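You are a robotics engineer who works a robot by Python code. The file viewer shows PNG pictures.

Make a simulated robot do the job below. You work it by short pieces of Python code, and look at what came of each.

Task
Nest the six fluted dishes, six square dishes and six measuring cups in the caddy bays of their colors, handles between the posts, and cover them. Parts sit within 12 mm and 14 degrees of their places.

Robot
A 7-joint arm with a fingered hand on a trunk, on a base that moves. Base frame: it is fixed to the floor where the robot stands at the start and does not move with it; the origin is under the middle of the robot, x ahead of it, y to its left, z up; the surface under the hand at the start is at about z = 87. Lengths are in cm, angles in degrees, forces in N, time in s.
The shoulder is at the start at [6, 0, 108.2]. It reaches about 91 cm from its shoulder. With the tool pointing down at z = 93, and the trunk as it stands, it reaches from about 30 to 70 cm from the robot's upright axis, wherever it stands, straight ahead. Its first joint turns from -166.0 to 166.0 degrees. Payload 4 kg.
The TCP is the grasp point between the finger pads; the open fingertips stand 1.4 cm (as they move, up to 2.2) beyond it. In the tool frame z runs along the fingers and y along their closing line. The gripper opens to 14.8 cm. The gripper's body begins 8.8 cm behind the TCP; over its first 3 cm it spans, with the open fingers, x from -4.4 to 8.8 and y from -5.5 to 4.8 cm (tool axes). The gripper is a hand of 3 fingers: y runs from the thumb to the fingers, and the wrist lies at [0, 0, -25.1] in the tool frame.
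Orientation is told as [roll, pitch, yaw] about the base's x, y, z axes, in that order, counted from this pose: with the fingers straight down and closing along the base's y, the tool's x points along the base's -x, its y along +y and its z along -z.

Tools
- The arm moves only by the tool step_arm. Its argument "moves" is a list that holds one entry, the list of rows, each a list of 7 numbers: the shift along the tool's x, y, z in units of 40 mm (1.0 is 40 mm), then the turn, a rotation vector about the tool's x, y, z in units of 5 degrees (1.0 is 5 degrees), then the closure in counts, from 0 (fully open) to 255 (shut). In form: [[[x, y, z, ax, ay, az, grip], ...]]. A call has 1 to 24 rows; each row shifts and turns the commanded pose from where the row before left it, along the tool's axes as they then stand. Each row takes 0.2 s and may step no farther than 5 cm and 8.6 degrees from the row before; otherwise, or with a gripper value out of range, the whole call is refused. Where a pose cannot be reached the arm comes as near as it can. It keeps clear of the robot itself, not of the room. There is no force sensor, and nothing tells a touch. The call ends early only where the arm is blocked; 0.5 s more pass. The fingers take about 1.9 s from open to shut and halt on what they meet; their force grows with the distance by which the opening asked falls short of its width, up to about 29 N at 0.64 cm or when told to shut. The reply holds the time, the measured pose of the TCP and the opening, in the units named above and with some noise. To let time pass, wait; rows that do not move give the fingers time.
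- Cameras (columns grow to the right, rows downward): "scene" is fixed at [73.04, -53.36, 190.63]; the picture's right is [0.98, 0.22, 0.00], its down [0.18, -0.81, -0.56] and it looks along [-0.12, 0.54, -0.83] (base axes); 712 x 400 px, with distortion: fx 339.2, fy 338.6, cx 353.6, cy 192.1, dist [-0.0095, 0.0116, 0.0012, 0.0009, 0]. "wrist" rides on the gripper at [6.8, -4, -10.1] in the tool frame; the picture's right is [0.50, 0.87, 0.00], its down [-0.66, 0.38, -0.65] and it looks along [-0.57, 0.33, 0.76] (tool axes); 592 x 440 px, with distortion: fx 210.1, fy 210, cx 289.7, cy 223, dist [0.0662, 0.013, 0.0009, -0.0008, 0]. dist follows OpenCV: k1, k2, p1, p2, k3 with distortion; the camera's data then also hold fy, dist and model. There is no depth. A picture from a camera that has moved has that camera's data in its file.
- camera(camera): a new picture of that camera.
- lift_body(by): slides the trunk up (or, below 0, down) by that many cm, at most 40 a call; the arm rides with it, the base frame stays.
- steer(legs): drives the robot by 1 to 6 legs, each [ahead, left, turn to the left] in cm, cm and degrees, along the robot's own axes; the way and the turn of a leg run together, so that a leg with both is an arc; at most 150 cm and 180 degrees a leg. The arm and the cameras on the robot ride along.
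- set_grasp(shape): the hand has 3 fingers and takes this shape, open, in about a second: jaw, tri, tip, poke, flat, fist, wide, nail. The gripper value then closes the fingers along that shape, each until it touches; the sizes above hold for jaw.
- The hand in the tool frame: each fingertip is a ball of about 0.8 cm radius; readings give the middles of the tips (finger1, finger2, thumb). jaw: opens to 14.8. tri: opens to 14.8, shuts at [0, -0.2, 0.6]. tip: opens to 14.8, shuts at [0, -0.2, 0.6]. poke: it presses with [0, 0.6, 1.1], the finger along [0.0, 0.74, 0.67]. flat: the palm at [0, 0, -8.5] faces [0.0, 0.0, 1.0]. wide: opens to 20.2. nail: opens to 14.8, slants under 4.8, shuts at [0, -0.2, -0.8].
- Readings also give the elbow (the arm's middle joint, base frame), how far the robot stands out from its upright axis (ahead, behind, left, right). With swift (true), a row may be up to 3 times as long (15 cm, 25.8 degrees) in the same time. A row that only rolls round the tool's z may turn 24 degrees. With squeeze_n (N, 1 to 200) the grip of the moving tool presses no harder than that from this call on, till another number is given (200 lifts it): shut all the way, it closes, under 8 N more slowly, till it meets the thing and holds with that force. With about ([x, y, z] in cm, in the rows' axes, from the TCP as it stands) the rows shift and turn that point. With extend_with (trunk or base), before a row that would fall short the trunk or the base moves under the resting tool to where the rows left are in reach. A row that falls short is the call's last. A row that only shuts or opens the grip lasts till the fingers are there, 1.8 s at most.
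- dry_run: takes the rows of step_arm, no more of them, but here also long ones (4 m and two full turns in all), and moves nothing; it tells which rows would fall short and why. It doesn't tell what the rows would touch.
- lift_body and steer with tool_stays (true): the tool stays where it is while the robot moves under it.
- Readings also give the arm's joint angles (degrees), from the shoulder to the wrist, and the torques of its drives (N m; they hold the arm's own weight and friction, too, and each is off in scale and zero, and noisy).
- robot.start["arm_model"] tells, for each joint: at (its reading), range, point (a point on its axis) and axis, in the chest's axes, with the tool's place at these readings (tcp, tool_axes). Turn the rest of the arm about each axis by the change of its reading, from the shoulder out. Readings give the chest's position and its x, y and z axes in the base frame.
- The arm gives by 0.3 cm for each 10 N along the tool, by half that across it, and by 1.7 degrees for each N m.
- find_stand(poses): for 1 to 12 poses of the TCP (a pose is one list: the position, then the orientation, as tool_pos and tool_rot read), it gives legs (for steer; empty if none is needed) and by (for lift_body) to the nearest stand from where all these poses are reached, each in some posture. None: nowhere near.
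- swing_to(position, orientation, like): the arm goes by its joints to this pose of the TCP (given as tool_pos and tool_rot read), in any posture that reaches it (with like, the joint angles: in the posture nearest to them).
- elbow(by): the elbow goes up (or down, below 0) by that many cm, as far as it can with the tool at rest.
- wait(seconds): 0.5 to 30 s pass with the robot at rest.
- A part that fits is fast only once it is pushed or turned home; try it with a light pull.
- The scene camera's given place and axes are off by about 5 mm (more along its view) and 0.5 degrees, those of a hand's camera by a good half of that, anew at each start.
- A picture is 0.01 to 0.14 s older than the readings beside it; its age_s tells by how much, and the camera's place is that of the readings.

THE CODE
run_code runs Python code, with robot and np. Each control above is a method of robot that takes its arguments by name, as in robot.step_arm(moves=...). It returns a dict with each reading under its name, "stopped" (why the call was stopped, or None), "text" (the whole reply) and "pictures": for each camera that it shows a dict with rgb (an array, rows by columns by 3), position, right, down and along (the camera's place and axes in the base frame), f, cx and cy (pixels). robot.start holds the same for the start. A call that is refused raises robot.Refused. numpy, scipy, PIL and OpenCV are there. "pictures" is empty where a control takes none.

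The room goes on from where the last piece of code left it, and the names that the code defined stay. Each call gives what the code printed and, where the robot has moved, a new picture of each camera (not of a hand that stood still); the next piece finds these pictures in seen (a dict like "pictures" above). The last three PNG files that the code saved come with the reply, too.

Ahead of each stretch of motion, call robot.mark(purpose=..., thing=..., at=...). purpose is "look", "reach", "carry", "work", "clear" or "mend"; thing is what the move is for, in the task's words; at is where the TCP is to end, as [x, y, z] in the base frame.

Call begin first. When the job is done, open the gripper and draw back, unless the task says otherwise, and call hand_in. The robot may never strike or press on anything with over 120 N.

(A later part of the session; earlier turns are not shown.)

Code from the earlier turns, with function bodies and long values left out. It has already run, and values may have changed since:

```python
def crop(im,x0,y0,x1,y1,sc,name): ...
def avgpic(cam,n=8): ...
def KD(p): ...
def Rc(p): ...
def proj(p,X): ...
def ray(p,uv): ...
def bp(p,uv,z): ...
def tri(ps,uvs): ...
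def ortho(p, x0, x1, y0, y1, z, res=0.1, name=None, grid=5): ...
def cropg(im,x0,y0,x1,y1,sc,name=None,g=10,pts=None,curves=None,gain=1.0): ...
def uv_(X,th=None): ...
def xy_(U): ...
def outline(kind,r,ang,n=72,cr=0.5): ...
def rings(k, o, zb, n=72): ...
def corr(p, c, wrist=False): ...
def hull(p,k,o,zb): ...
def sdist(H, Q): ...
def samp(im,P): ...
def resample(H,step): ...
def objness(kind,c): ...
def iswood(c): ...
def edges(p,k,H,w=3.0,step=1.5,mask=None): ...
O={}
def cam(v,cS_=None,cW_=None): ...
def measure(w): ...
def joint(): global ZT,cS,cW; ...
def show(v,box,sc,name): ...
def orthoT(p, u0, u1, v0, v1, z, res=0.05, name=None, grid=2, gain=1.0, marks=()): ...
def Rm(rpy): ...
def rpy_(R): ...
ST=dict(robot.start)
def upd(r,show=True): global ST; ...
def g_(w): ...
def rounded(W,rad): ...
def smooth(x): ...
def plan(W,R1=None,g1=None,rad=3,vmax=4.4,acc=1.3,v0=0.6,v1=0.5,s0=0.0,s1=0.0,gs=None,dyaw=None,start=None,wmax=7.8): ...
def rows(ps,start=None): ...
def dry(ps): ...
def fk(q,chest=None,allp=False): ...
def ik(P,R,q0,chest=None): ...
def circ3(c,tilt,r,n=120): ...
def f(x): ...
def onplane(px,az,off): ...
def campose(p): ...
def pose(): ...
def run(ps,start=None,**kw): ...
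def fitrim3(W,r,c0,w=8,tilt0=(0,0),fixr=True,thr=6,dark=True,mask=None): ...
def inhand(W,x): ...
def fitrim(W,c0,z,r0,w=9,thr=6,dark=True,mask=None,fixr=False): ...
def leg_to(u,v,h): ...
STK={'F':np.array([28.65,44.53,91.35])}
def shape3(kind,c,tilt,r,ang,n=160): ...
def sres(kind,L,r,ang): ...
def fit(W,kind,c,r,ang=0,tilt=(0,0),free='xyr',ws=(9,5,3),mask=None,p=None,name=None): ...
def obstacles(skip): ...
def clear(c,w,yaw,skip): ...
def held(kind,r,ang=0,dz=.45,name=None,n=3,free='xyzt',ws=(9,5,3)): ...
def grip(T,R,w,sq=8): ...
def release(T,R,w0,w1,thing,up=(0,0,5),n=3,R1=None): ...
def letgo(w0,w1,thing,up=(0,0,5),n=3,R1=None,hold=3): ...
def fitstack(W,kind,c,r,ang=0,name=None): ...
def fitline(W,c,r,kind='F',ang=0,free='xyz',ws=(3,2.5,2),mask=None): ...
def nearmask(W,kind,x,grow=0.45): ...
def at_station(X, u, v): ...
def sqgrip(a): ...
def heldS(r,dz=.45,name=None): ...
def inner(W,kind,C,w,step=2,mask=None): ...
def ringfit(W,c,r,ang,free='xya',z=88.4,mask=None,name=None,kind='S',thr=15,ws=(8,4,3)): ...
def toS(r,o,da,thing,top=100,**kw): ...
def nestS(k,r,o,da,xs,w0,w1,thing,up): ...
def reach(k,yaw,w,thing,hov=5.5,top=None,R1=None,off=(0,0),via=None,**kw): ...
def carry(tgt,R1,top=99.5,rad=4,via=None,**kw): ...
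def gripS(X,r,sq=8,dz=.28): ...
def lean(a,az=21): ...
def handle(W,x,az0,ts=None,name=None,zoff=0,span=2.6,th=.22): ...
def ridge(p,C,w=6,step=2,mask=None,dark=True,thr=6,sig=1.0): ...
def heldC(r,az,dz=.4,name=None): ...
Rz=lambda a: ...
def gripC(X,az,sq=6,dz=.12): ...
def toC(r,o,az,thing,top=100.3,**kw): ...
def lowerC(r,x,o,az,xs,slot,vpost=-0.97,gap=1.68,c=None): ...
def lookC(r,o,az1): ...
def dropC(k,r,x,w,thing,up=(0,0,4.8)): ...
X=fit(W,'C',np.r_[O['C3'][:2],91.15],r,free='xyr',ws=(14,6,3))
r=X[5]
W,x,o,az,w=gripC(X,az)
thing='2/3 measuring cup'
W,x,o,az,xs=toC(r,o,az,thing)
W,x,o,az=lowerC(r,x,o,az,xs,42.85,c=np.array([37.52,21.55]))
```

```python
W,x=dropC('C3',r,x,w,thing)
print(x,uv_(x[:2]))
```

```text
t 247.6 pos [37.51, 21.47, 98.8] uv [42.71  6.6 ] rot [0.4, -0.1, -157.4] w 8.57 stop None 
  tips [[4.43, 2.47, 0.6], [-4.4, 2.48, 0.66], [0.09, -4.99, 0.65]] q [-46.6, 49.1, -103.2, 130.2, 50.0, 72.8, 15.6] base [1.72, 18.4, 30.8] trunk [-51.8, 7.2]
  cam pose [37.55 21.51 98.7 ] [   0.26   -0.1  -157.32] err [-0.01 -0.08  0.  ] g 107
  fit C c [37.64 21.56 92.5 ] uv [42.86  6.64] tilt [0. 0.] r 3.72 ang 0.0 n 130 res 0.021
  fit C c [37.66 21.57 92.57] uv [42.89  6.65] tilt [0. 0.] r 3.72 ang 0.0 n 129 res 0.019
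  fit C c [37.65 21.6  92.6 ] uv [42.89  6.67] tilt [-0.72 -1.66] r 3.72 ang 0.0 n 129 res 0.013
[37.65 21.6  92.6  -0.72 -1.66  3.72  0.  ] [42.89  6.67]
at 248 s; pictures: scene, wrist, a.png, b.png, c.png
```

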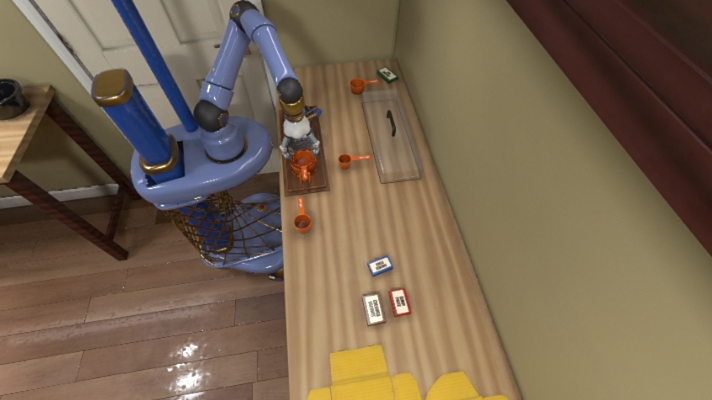

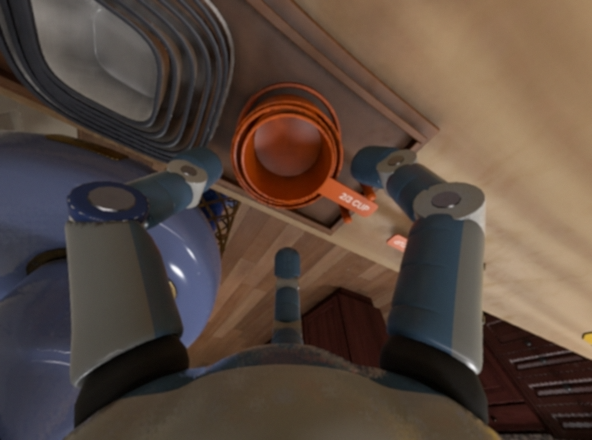

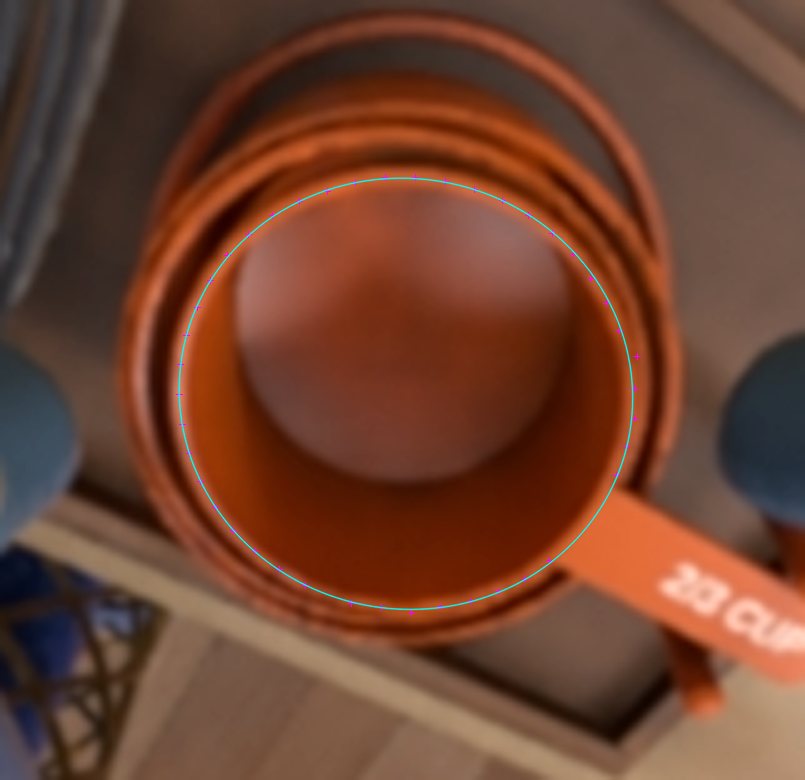

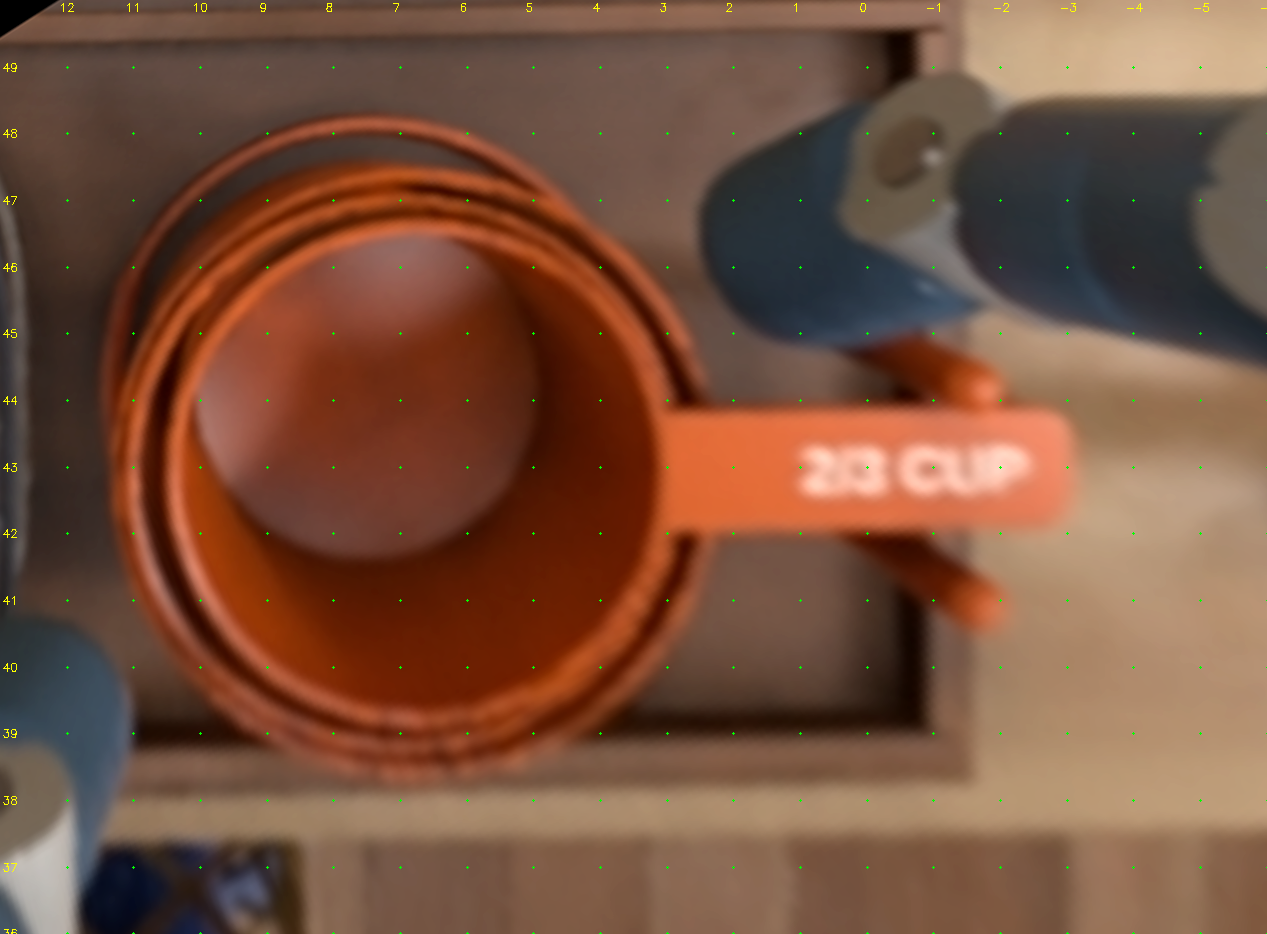

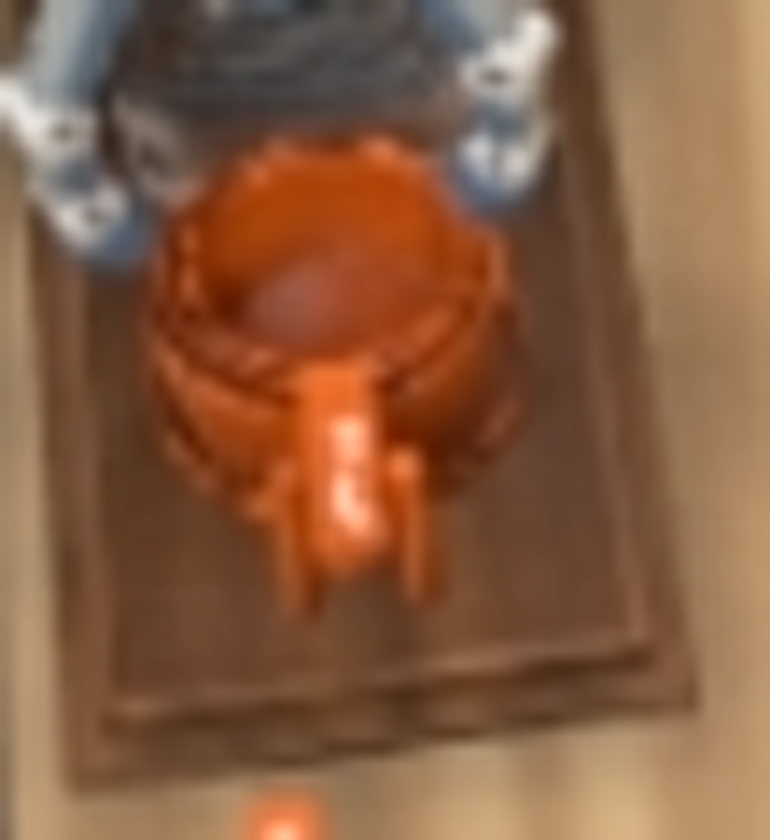

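```python
STK['C']=np.array([37.62,21.57,92.53])
O['C4'][:2]=[47.7,70.0]
r=3.29; thing='1/2 measuring cup'
W=reach('C4',22-90,2*r+1.75,thing,top=98.9,hov=5.4)
X=fit(W,'C',np.r_[O['C4'][:2],91.0],r,free='xyr',ws=(14,6,3)); az=handle(W,X,22,name='a.png')
print(X,az)
```

```text
t 251.3 pos [47.66, 70.03, 96.29] uv [69.59 48.3 ] rot [-0.5, -0.4, -68.1] w 8.29 stop None 
  tips [[4.28, 2.55, 0.66], [-4.33, 2.56, 0.56], [-0.02, -4.98, 0.6]] q [-34.3, 70.5, -63.1, 33.5, 57.0, 93.0, 13.6] base [1.72, 18.39, 30.8] trunk [-51.8, 7.2]
  cam pose [47.69 70.26 96.19] [ -0.62  -0.31 -68.17] err [-0.01  0.26 -0.16] g 111
  fit C c [47.66 70.   91.  ] uv [69.58 48.27] tilt [0. 0.] r 3.29 ang 0.0 n 69 res 0.017
  handle az 21.8 width 1.88 n 26 spread 0.01 cor 0.05
[47.66 70.   91.    0.    0.    3.29  0.  ] 21.7930483655236
at 251 s; pictures: scene, wrist, a.png
```

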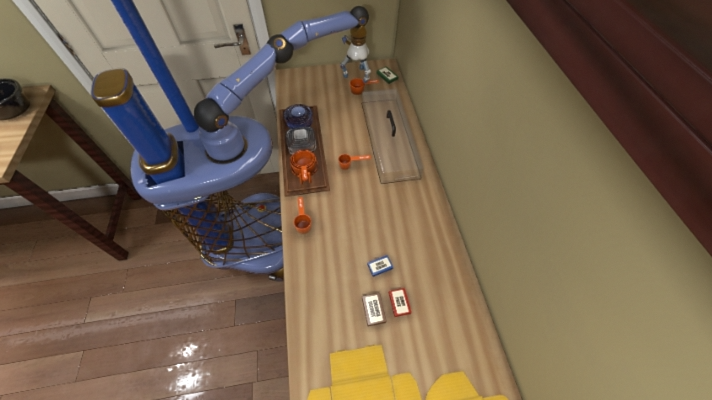

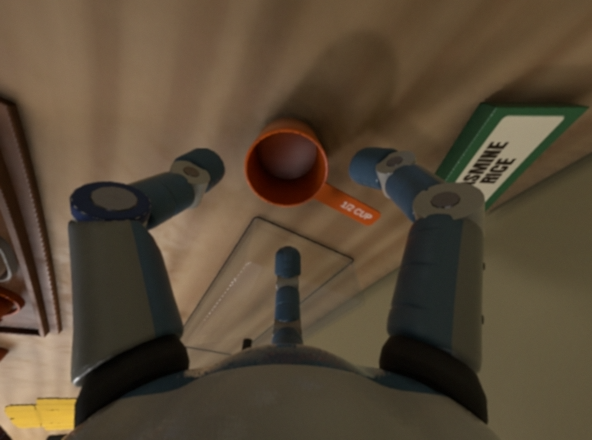

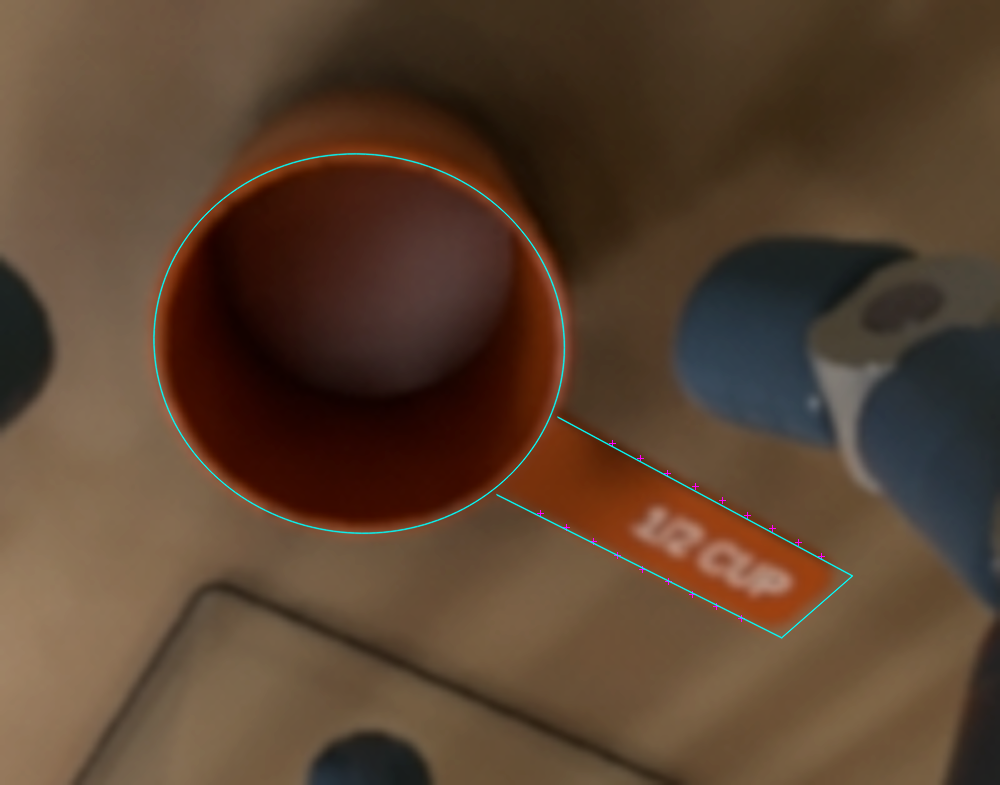

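```python
WL4=W
r=X[5]
W,x,o,az,w=gripC(X,az,dz=.08)
print(x,o,az,w)
```

```text
t 253.4 pos [47.8, 69.78, 91.01] uv [69.63 48.02] rot [0.6, 0.1, -68.2] w 6.17 stop None 
  tips [[3.37, 2.05, 0.56], [-3.39, 1.92, 0.6], [-0.01, -3.87, 0.57]] q [-39.2, 72.9, -64.9, 44.9, 60.3, 84.9, 8.1] base [1.72, 18.4, 30.8] trunk [-51.8, 7.2]
  cam pose [47.71 69.81 90.95] [  0.48   0.09 -68.14] err [ 0.05 -0.19  0.03] g 157
  fit C c [47.75 69.74 91.01] uv [69.58 48.  ] tilt [0. 0.] r 3.29 ang 0.0 n 112 res 0.015
  fit C c [47.76 69.74 90.99] uv [69.58 47.99] tilt [-0.26  0.01] r 3.29 ang 0.0 n 112 res 0.014
  handle az 20.7 width 1.88 n 24 spread 0.04 cor 0.06
  in hand [-0.09  0.03 -0.04] [0.33 0.59] handle-yaw 88.9 tips r [3.94, 3.9, 3.87]
asked 5.66 read 6.17
[47.76 69.74 90.99 -0.26  0.01  3.29  0.  ] [-0.09  0.03 -0.04] 20.732086235862646 6.810685518352549
at 253 s; pictures: scene, wrist, a.png
```

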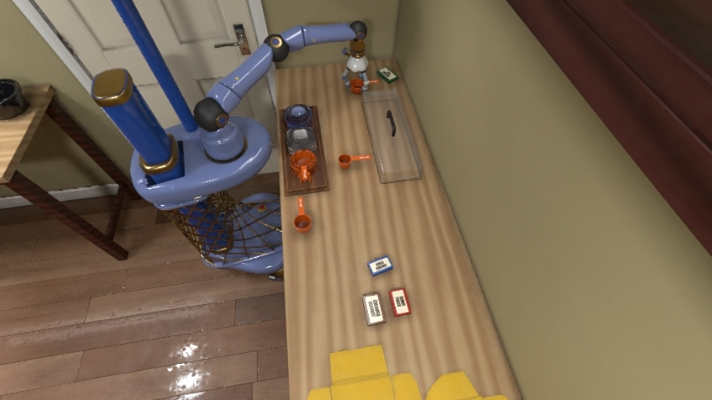

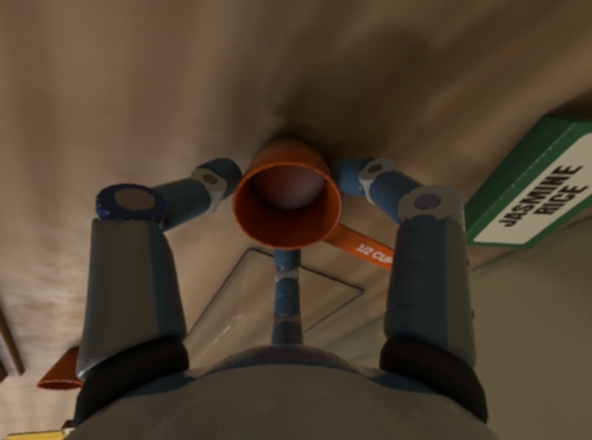

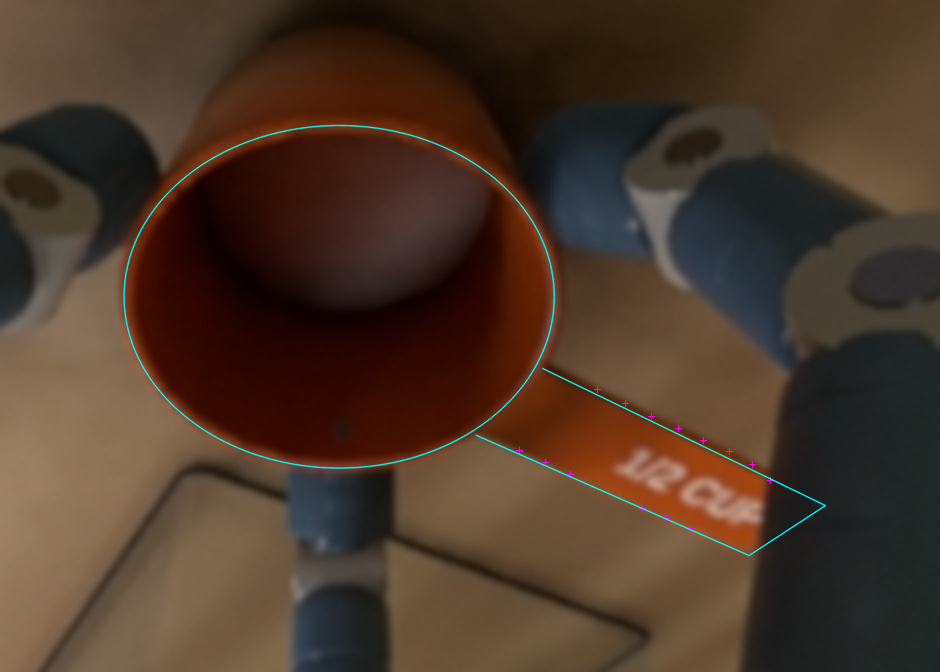

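```python
W,x,o,az,xs=toC(r,o,az,thing,top=100.5)
print(x,o,az,xs,uv_(xs[:2]))
```

```text
t 257.4 pos [37.73, 21.59, 97.71] uv [42.96  6.63] rot [0.0, 0.0, -156.9] w 6.22 stop None 
  tips [[3.42, 1.92, 0.64], [-3.32, 1.9, 0.57], [0.02, -3.79, 0.54]] q [-46.0, 46.5, -100.4, 130.4, 49.5, 69.9, 16.6] base [1.72, 18.4, 30.8] trunk [-51.8, 7.2]
  cam pose [37.8  21.77 97.75] [  -0.28    0.01 -156.98] err [ 0.11  0.14 -0.04] g 157
  fit C c [37.78 21.64 97.8 ] uv [43.03  6.66] tilt [0. 0.] r 3.29 ang 0.0 n 131 res 0.014
  fit C c [37.81 21.65 97.85] uv [43.06  6.67] tilt [0.73 0.  ] r 3.29 ang 0.0 n 132 res 0.015
  handle az -68.1 width 1.91 n 18 spread 0.06 cor 0.07
  in hand [-0.03  0.11 -0.1 ] [-0.28  0.39] handle-yaw 88.9 tips r [3.92, 3.83, 3.79]
  fit C c [37.94 22.07 92.53] uv [43.33  7.01] tilt [0. 0.] r 3.72 ang 0.0 n 45 res 0.032
cam [ 49.96  10.84 108.1 ]
[37.81 21.65 97.85  0.73  0.    3.29  0.  ] [-0.03  0.11 -0.1 ] -68.1226933174722 [37.94 22.07 92.53  0.    0.    3.72  0.  ] [43.33  7.01]
at 257 s; pictures: scene, wrist, a.png, b.png, c.png
```

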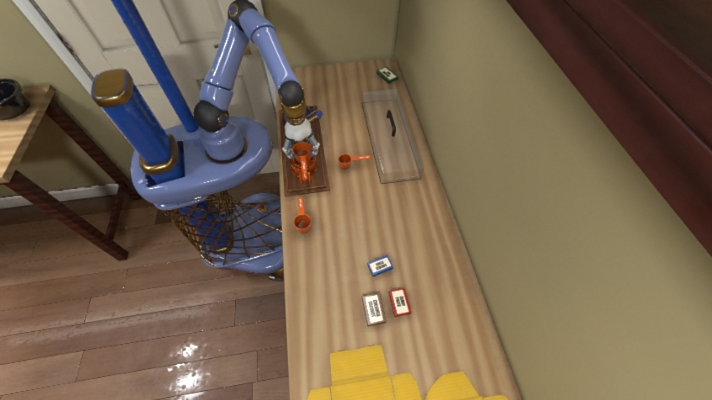

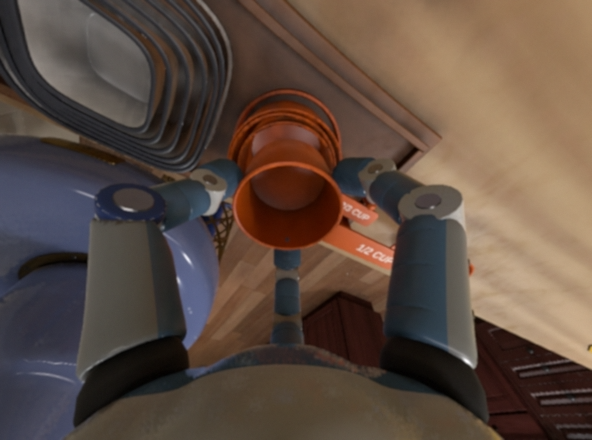

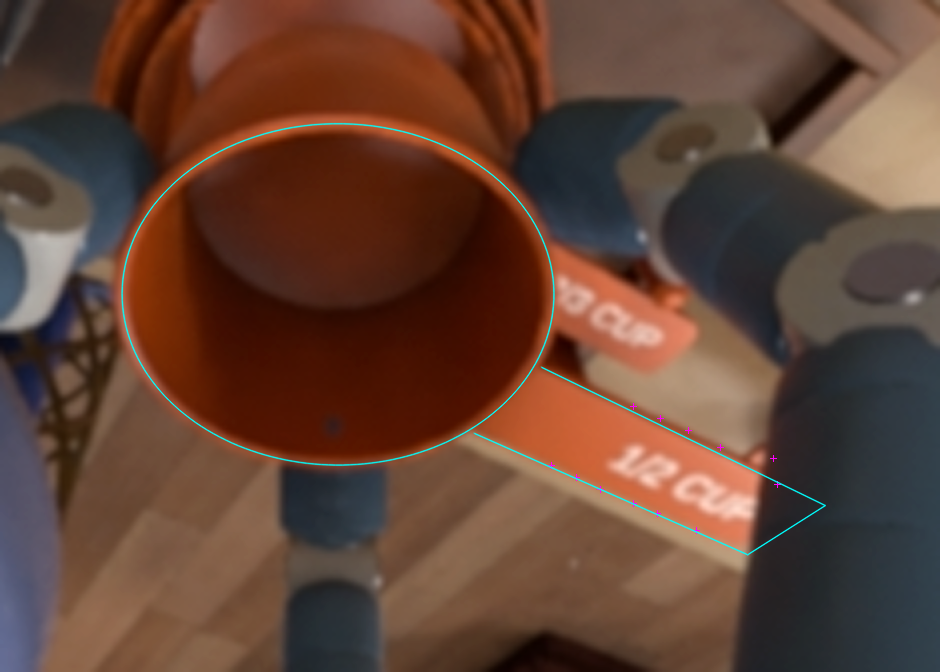

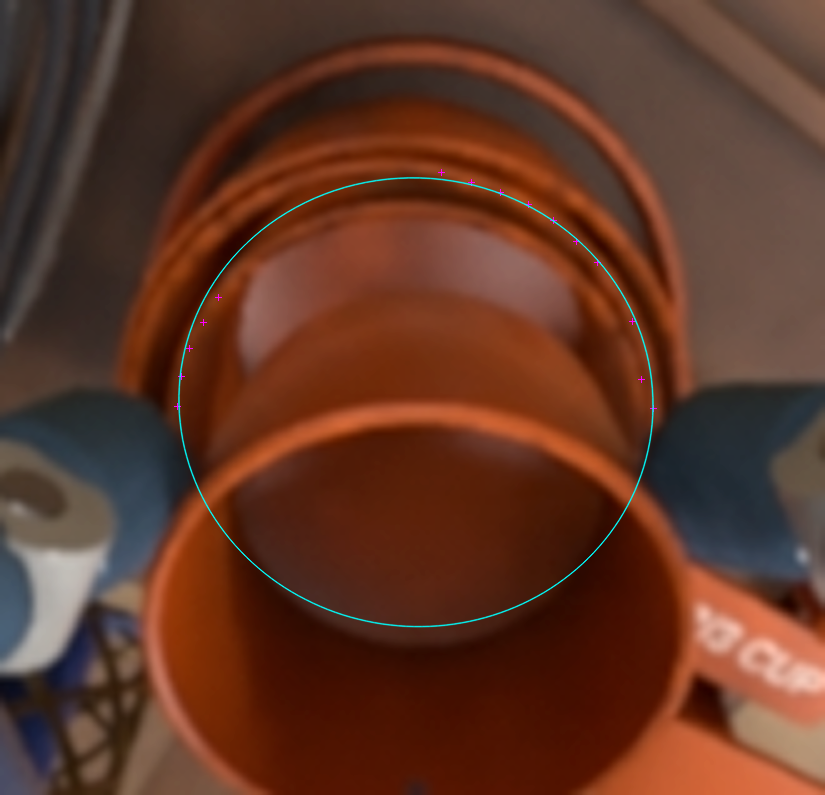

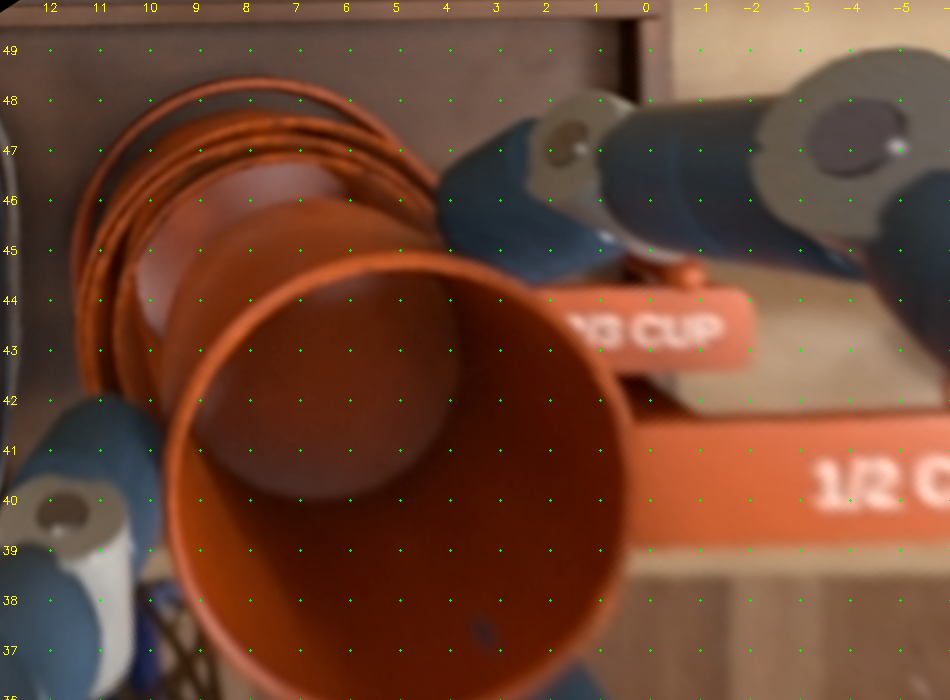

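```python
W,x,o,az=lowerC(r,x,o,az,xs,42.85,c=np.array([37.58,21.55]))
print(x,o,az)
```

```text
aim -68.67509048901847 [37.57 21.66 94.21]
t 258.6 pos [37.38, 21.32, 94.3] uv [42.54  6.51] rot [0.5, 0.0, -157.4] w 6.16 stop None 
  tips [[3.42, 1.92, 0.64], [-3.19, 1.95, 0.65], [0.02, -3.79, 0.54]] q [-43.3, 48.0, -94.5, 133.7, 54.5, 64.8, 14.0] base [1.72, 18.4, 30.8] trunk [-51.8, 7.2]
  cam pose [37.64 21.53 94.29] [   0.31   -0.1  -157.53] err [ 0.07 -0.13  0.08] g 157
  fit C c [37.63 21.39 94.3 ] uv [42.79  6.48] tilt [0. 0.] r 3.29 ang 0.0 n 137 res 0.014
  fit C c [37.65 21.41 94.35] uv [42.82  6.5 ] tilt [ 0.93 -0.18] r 3.29 ang 0.0 n 136 res 0.013
  handle az -68.7 width 2.04 n 6 spread 0.05 cor 0.07
  in hand [-0.03  0.11 -0.05] [-0.63  1.11] handle-yaw 88.8 tips r [3.92, 3.74, 3.79]
handle at posts [42.86 -1.1 ] cam [ 49.78  10.72 104.59]
[37.65 21.41 94.35  0.93 -0.18  3.29  0.  ] [-0.03  0.11 -0.05] -68.6856651143321
at 259 s; pictures: scene, wrist, a.png, c.png, b.png
```

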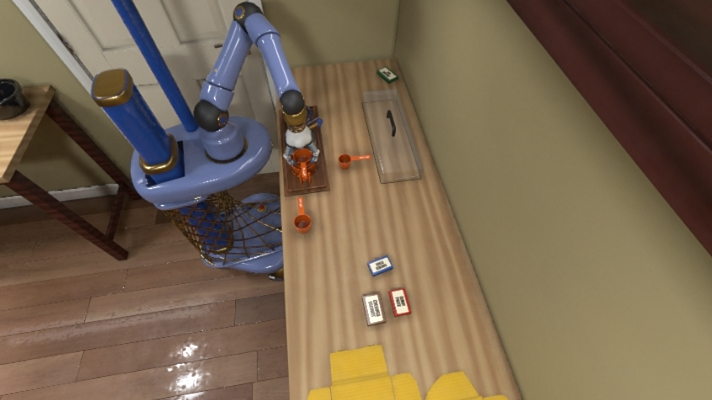

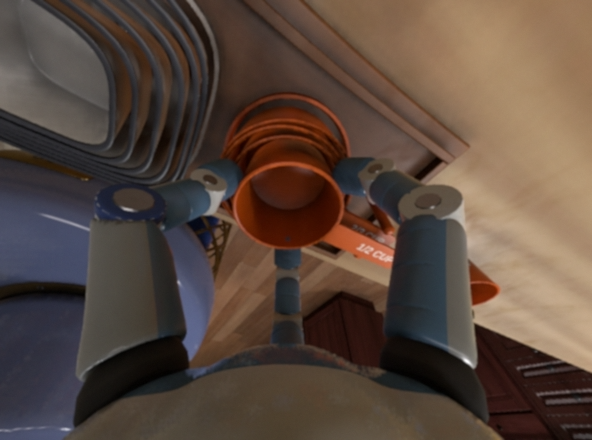

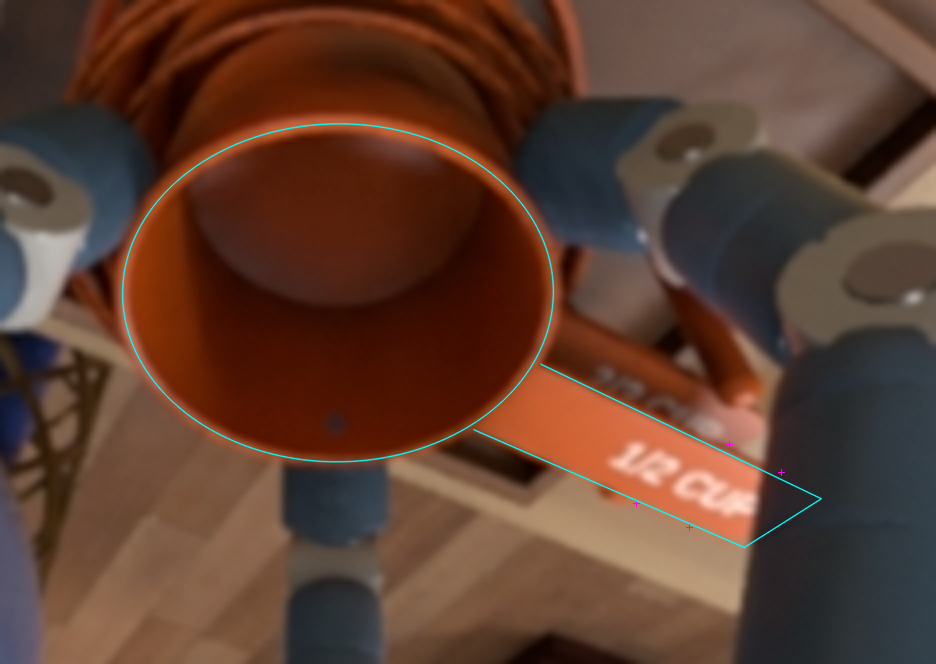

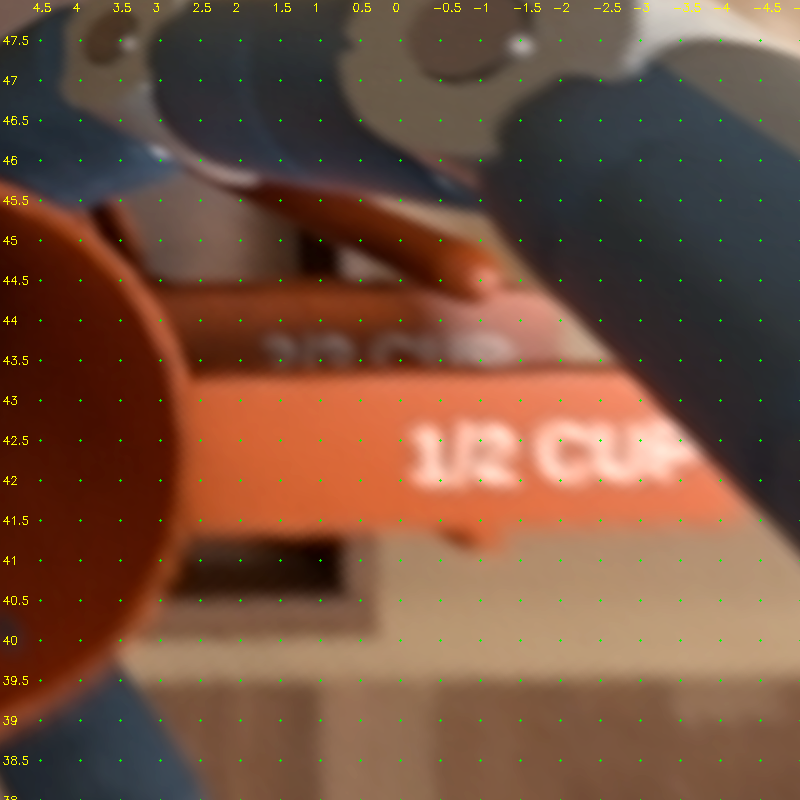

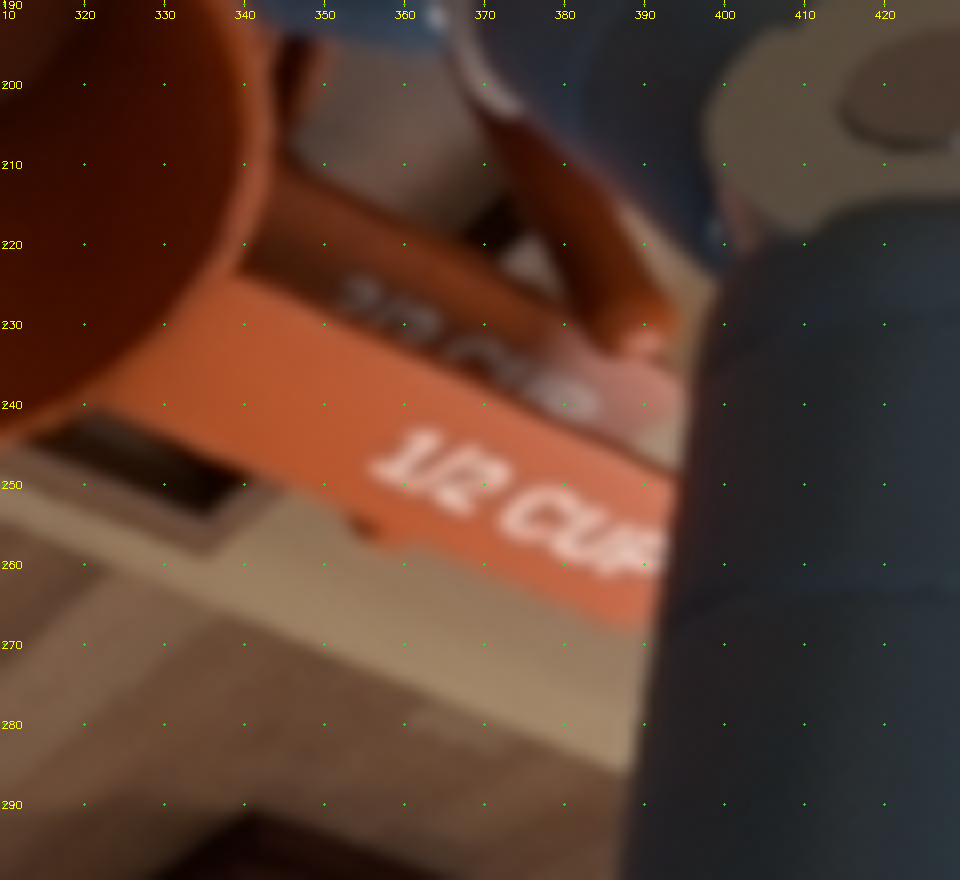

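```python
W,x=dropC('C4',r,x,w,thing)
print(x,uv_(x[:2]))
```

```text
t 261.6 pos [37.55, 21.48, 99.06] uv [42.75  6.6 ] rot [0.6, 0.0, -157.4] w 7.66 stop None 
  tips [[3.96, 2.32, 0.61], [-4.0, 2.35, 0.67], [-0.02, -4.59, 0.58]] q [-47.5, 47.0, -103.1, 129.7, 48.3, 71.6, 17.5] base [1.72, 18.4, 30.8] trunk [-51.8, 7.2]
  cam pose [37.61 21.52 99.03] [   0.35   -0.08 -157.4 ] err [-0.03 -0.01 -0.06] g 122
  fit C c [37.81 21.48 92.81] uv [42.99  6.5 ] tilt [0. 0.] r 3.29 ang 0.0 n 106 res 0.024
  fit C c [37.79 21.46 92.76] uv [42.97  6.49] tilt [0. 0.] r 3.29 ang 0.0 n 107 res 0.025
  fit C c [37.79 21.49 92.83] uv [42.98  6.53] tilt [-1.85 -2.83] r 3.29 ang 0.0 n 107 res 0.017
[37.79 21.49 92.83 -1.85 -2.83  3.29  0.  ] [42.98  6.53]
at 262 s; pictures: scene, wrist, a.png, b.png, c.png
```

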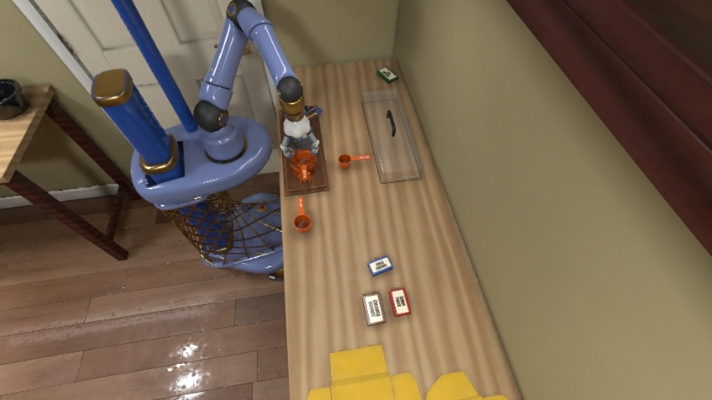

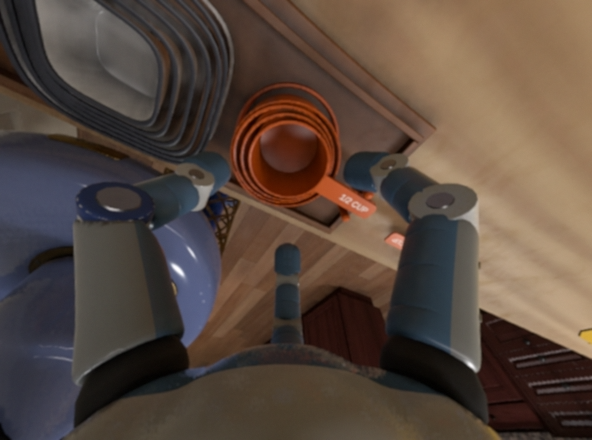

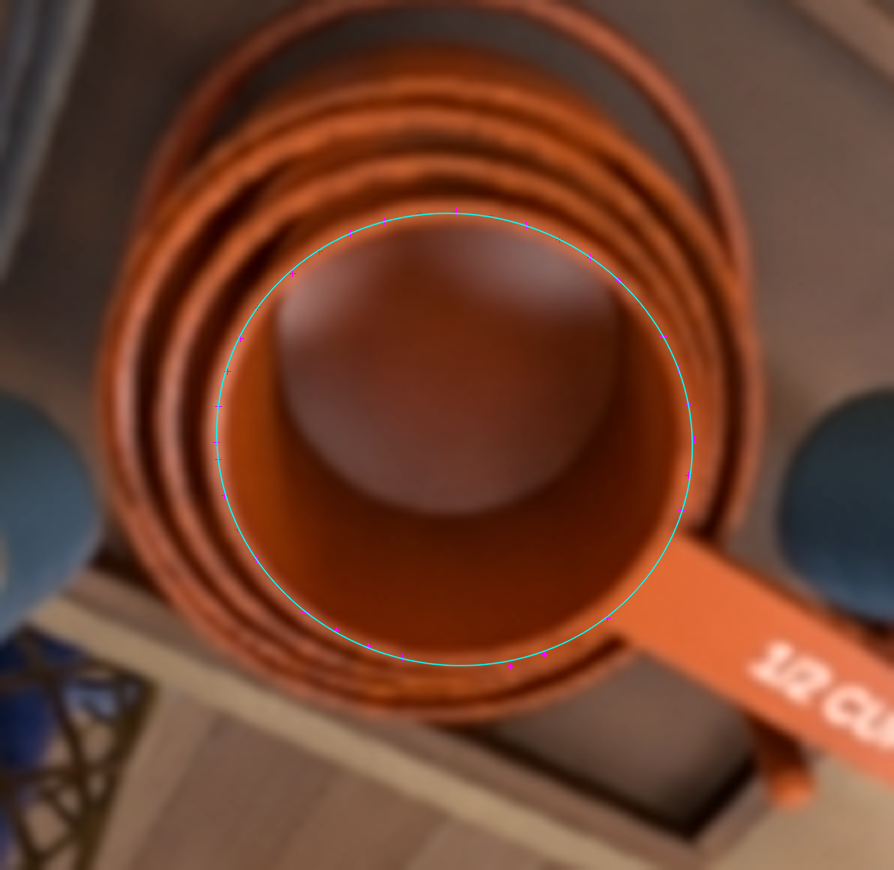

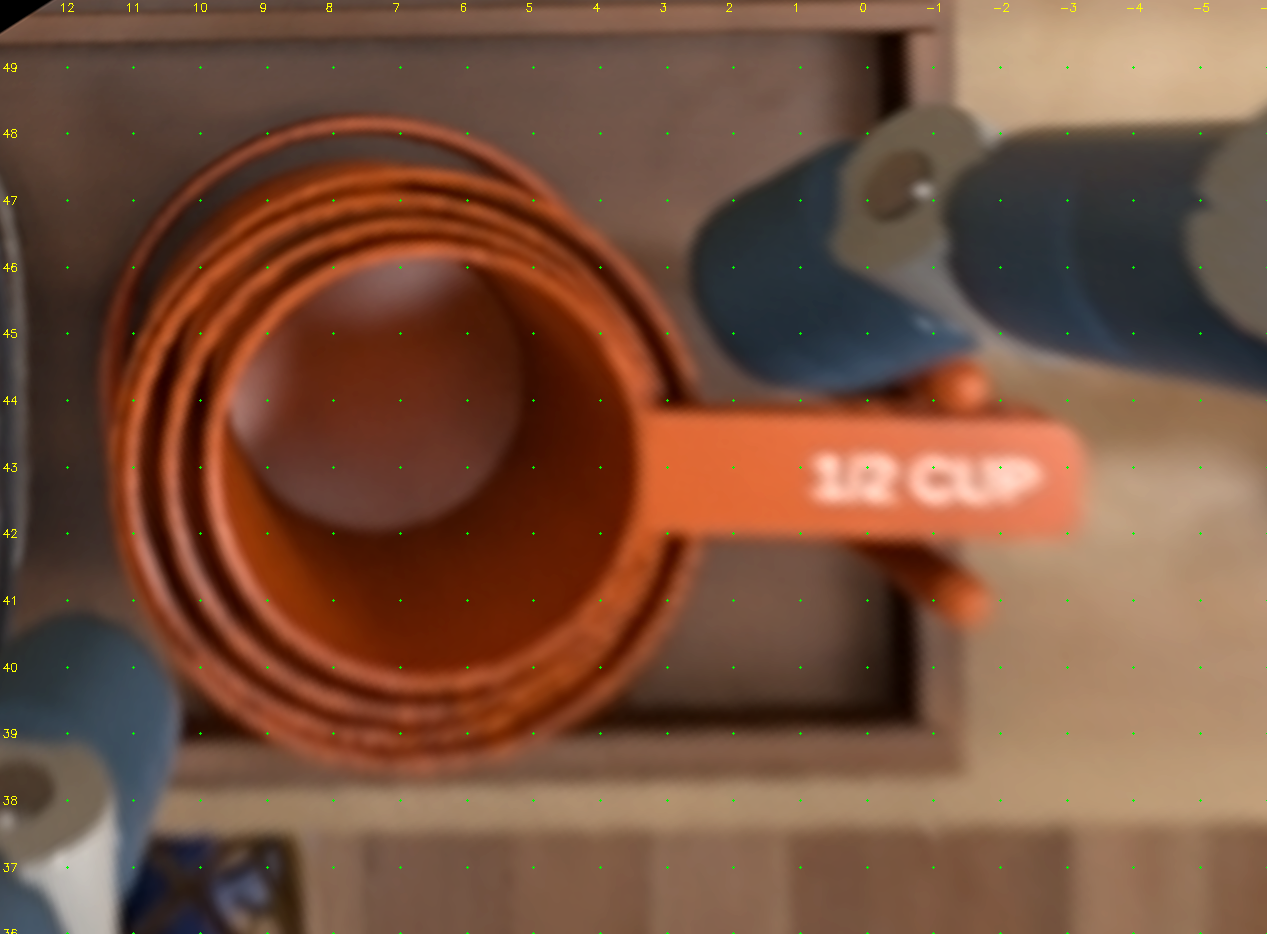

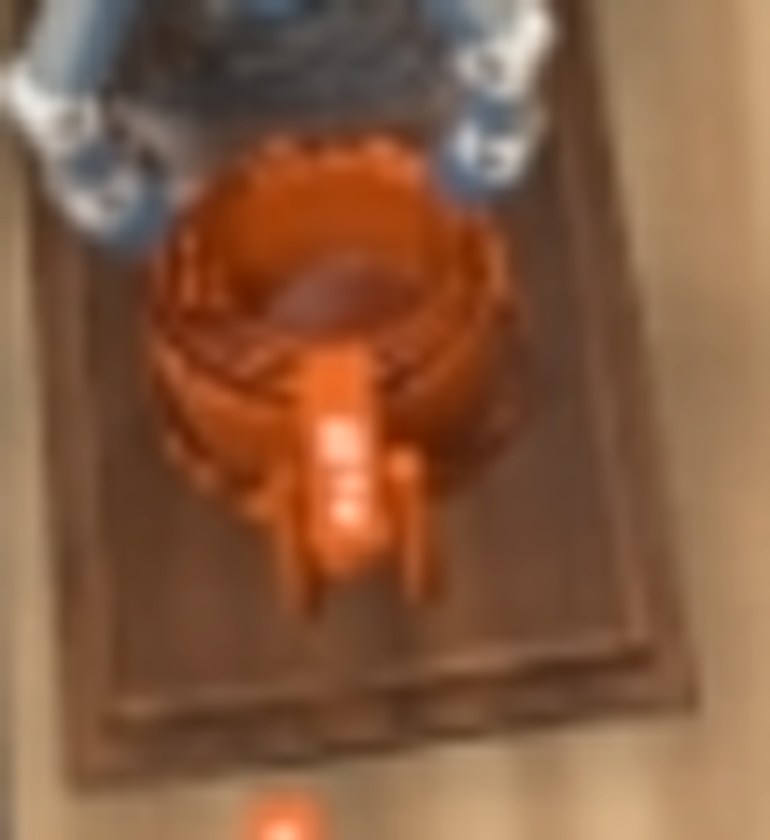

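```python
STK['C']=np.array([37.75,21.47,92.8])
def gripC(X,az,sq=6,dz=.12,rel=90):
    R=Rm([0,0,az-rel]); T=np.r_[X[:2],X[2]-dz]; w=2*(X[5]+.12)
    grip(T,R,w-1.15,sq=sq)
    W,x,o,az=heldC(X[5],az,dz=dz,name='a.png')
    print('asked',round(w-1.15,2),'read',ST['grip_width'])
    return W,x,o,az,w
O['C5'][:2]=[44.75,-3.3]
r=2.87; thing='1/3 measuring cup'
# test the whole pick-and-carry first (nothing moves)
P,R=pose()
ps=[(np.array([44.75,-3.3,96.3]),Rm([0,0,-99]),0),(np.array([44.75,-3.3,90.8]),Rm([0,0,-99]),0),(np.array([44.75,-3.3,100]),Rm([0,0,-110]),0),(np.array([41,9,100]),Rm([0,0,-190]),0),(np.array([37.7,21.5,100]),Rm([0,0,-278]),0),(np.array([37.7,21.5,94.4]),Rm([0,0,-278]),0)]
print(dry(ps))
```

```text
every row is in reach
fingertips at the last pose, as now bent (base frame): [[34.8, 17.8, 93.8], [35.9, 25.7, 93.9], [42.2, 20.8, 93.8]]
at 262 s; pictures: scene, wrist
```

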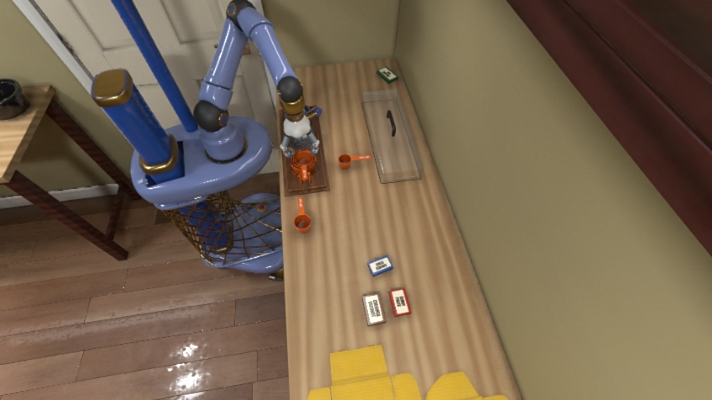

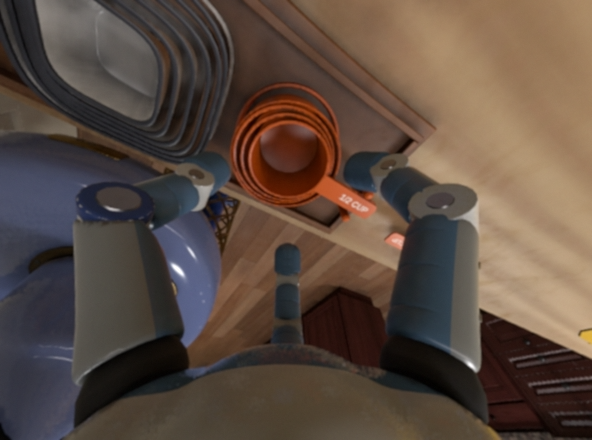

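```python
W=reach('C5',-99,2*r+1.75,thing,top=99.1,hov=5.3)
X=fit(W,'C',np.r_[O['C5'][:2],90.93],r,free='xyr',ws=(14,6,3)); az=handle(W,X,111,name='a.png')
print(X,az)
```

```text
t 264.5 pos [44.64, -3.41, 96.2] uv [ 40.45 -19.18] rot [-0.2, 0.1, -98.9] w 7.55 stop None 
  tips [[3.96, 2.32, 0.61], [-3.91, 2.34, 0.62], [-0.02, -4.59, 0.58]] q [18.4, 39.8, -63.3, 102.1, 39.5, 64.0, -55.7] base [1.72, 18.4, 30.8] trunk [-51.8, 7.2]
  cam pose [44.63 -3.31 96.2 ] [ -0.41   0.05 -98.89] err [-0.12 -0.01  0.02] g 126
  fit C c [44.79 -3.25 90.93] uv [ 40.65 -19.08] tilt [0. 0.] r 2.85 ang 0.0 n 49 res 0.017
  handle az 112.3 width 1.86 n 26 spread 0.02 cor -0.00
[44.79 -3.25 90.93  0.    0.    2.85  0.  ] 112.30730780268617
at 264 s; pictures: scene, wrist, a.png
```

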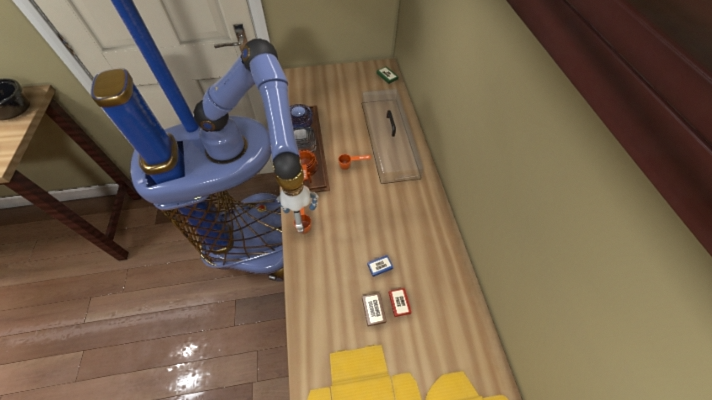

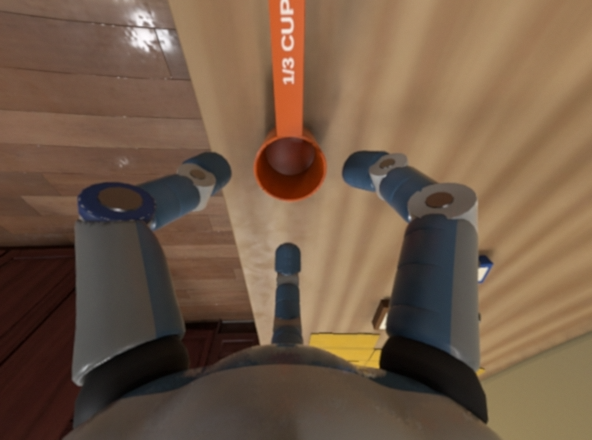

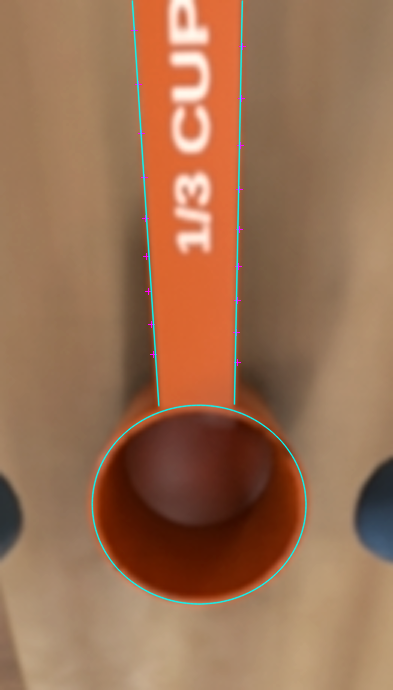

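```python
r=X[5]
W,x,o,az,w=gripC(X,az,dz=.08,rel=210)
print(x,o,az,w)
```

```text
t 266.8 pos [44.84, -3.38, 90.81] uv [ 40.65 -19.22] rot [0.3, 0.4, -97.9] w 5.53 stop None 
  tips [[2.86, 1.7, 0.47], [-2.92, 1.68, 0.52], [-0.01, -3.37, 0.41]] q [21.9, 43.4, -57.3, 105.1, 44.2, 56.9, -59.8] base [1.72, 18.4, 30.8] trunk [-51.8, 7.2]
  cam pose [45.03 -3.31 90.82] [  0.12   0.29 -97.85] err [ 0.24 -0.07 -0.03] g 172
  fit C c [45.12 -3.49 90.79] uv [ 40.87 -19.43] tilt [0. 0.] r 2.85 ang 0.0 n 51 res 0.013
  fit C c [45.11 -3.55 90.7 ] uv [ 40.84 -19.48] tilt [-1.79  1.9 ] r 2.85 ang 0.0 n 52 res 0.010
  handle az 111.7 width 1.90 n 26 spread 0.01 cor 0.00
  in hand [-0.23  0.11  0.12] [2.32 1.76] handle-yaw 209.5 tips r [3.33, 3.37, 3.37]
asked 4.8 read 5.53
[45.11 -3.55 90.7  -1.79  1.9   2.85  0.  ] [-0.23  0.11  0.12] 111.66220706810455 5.949918830633017
at 267 s; pictures: scene, wrist, a.png
```

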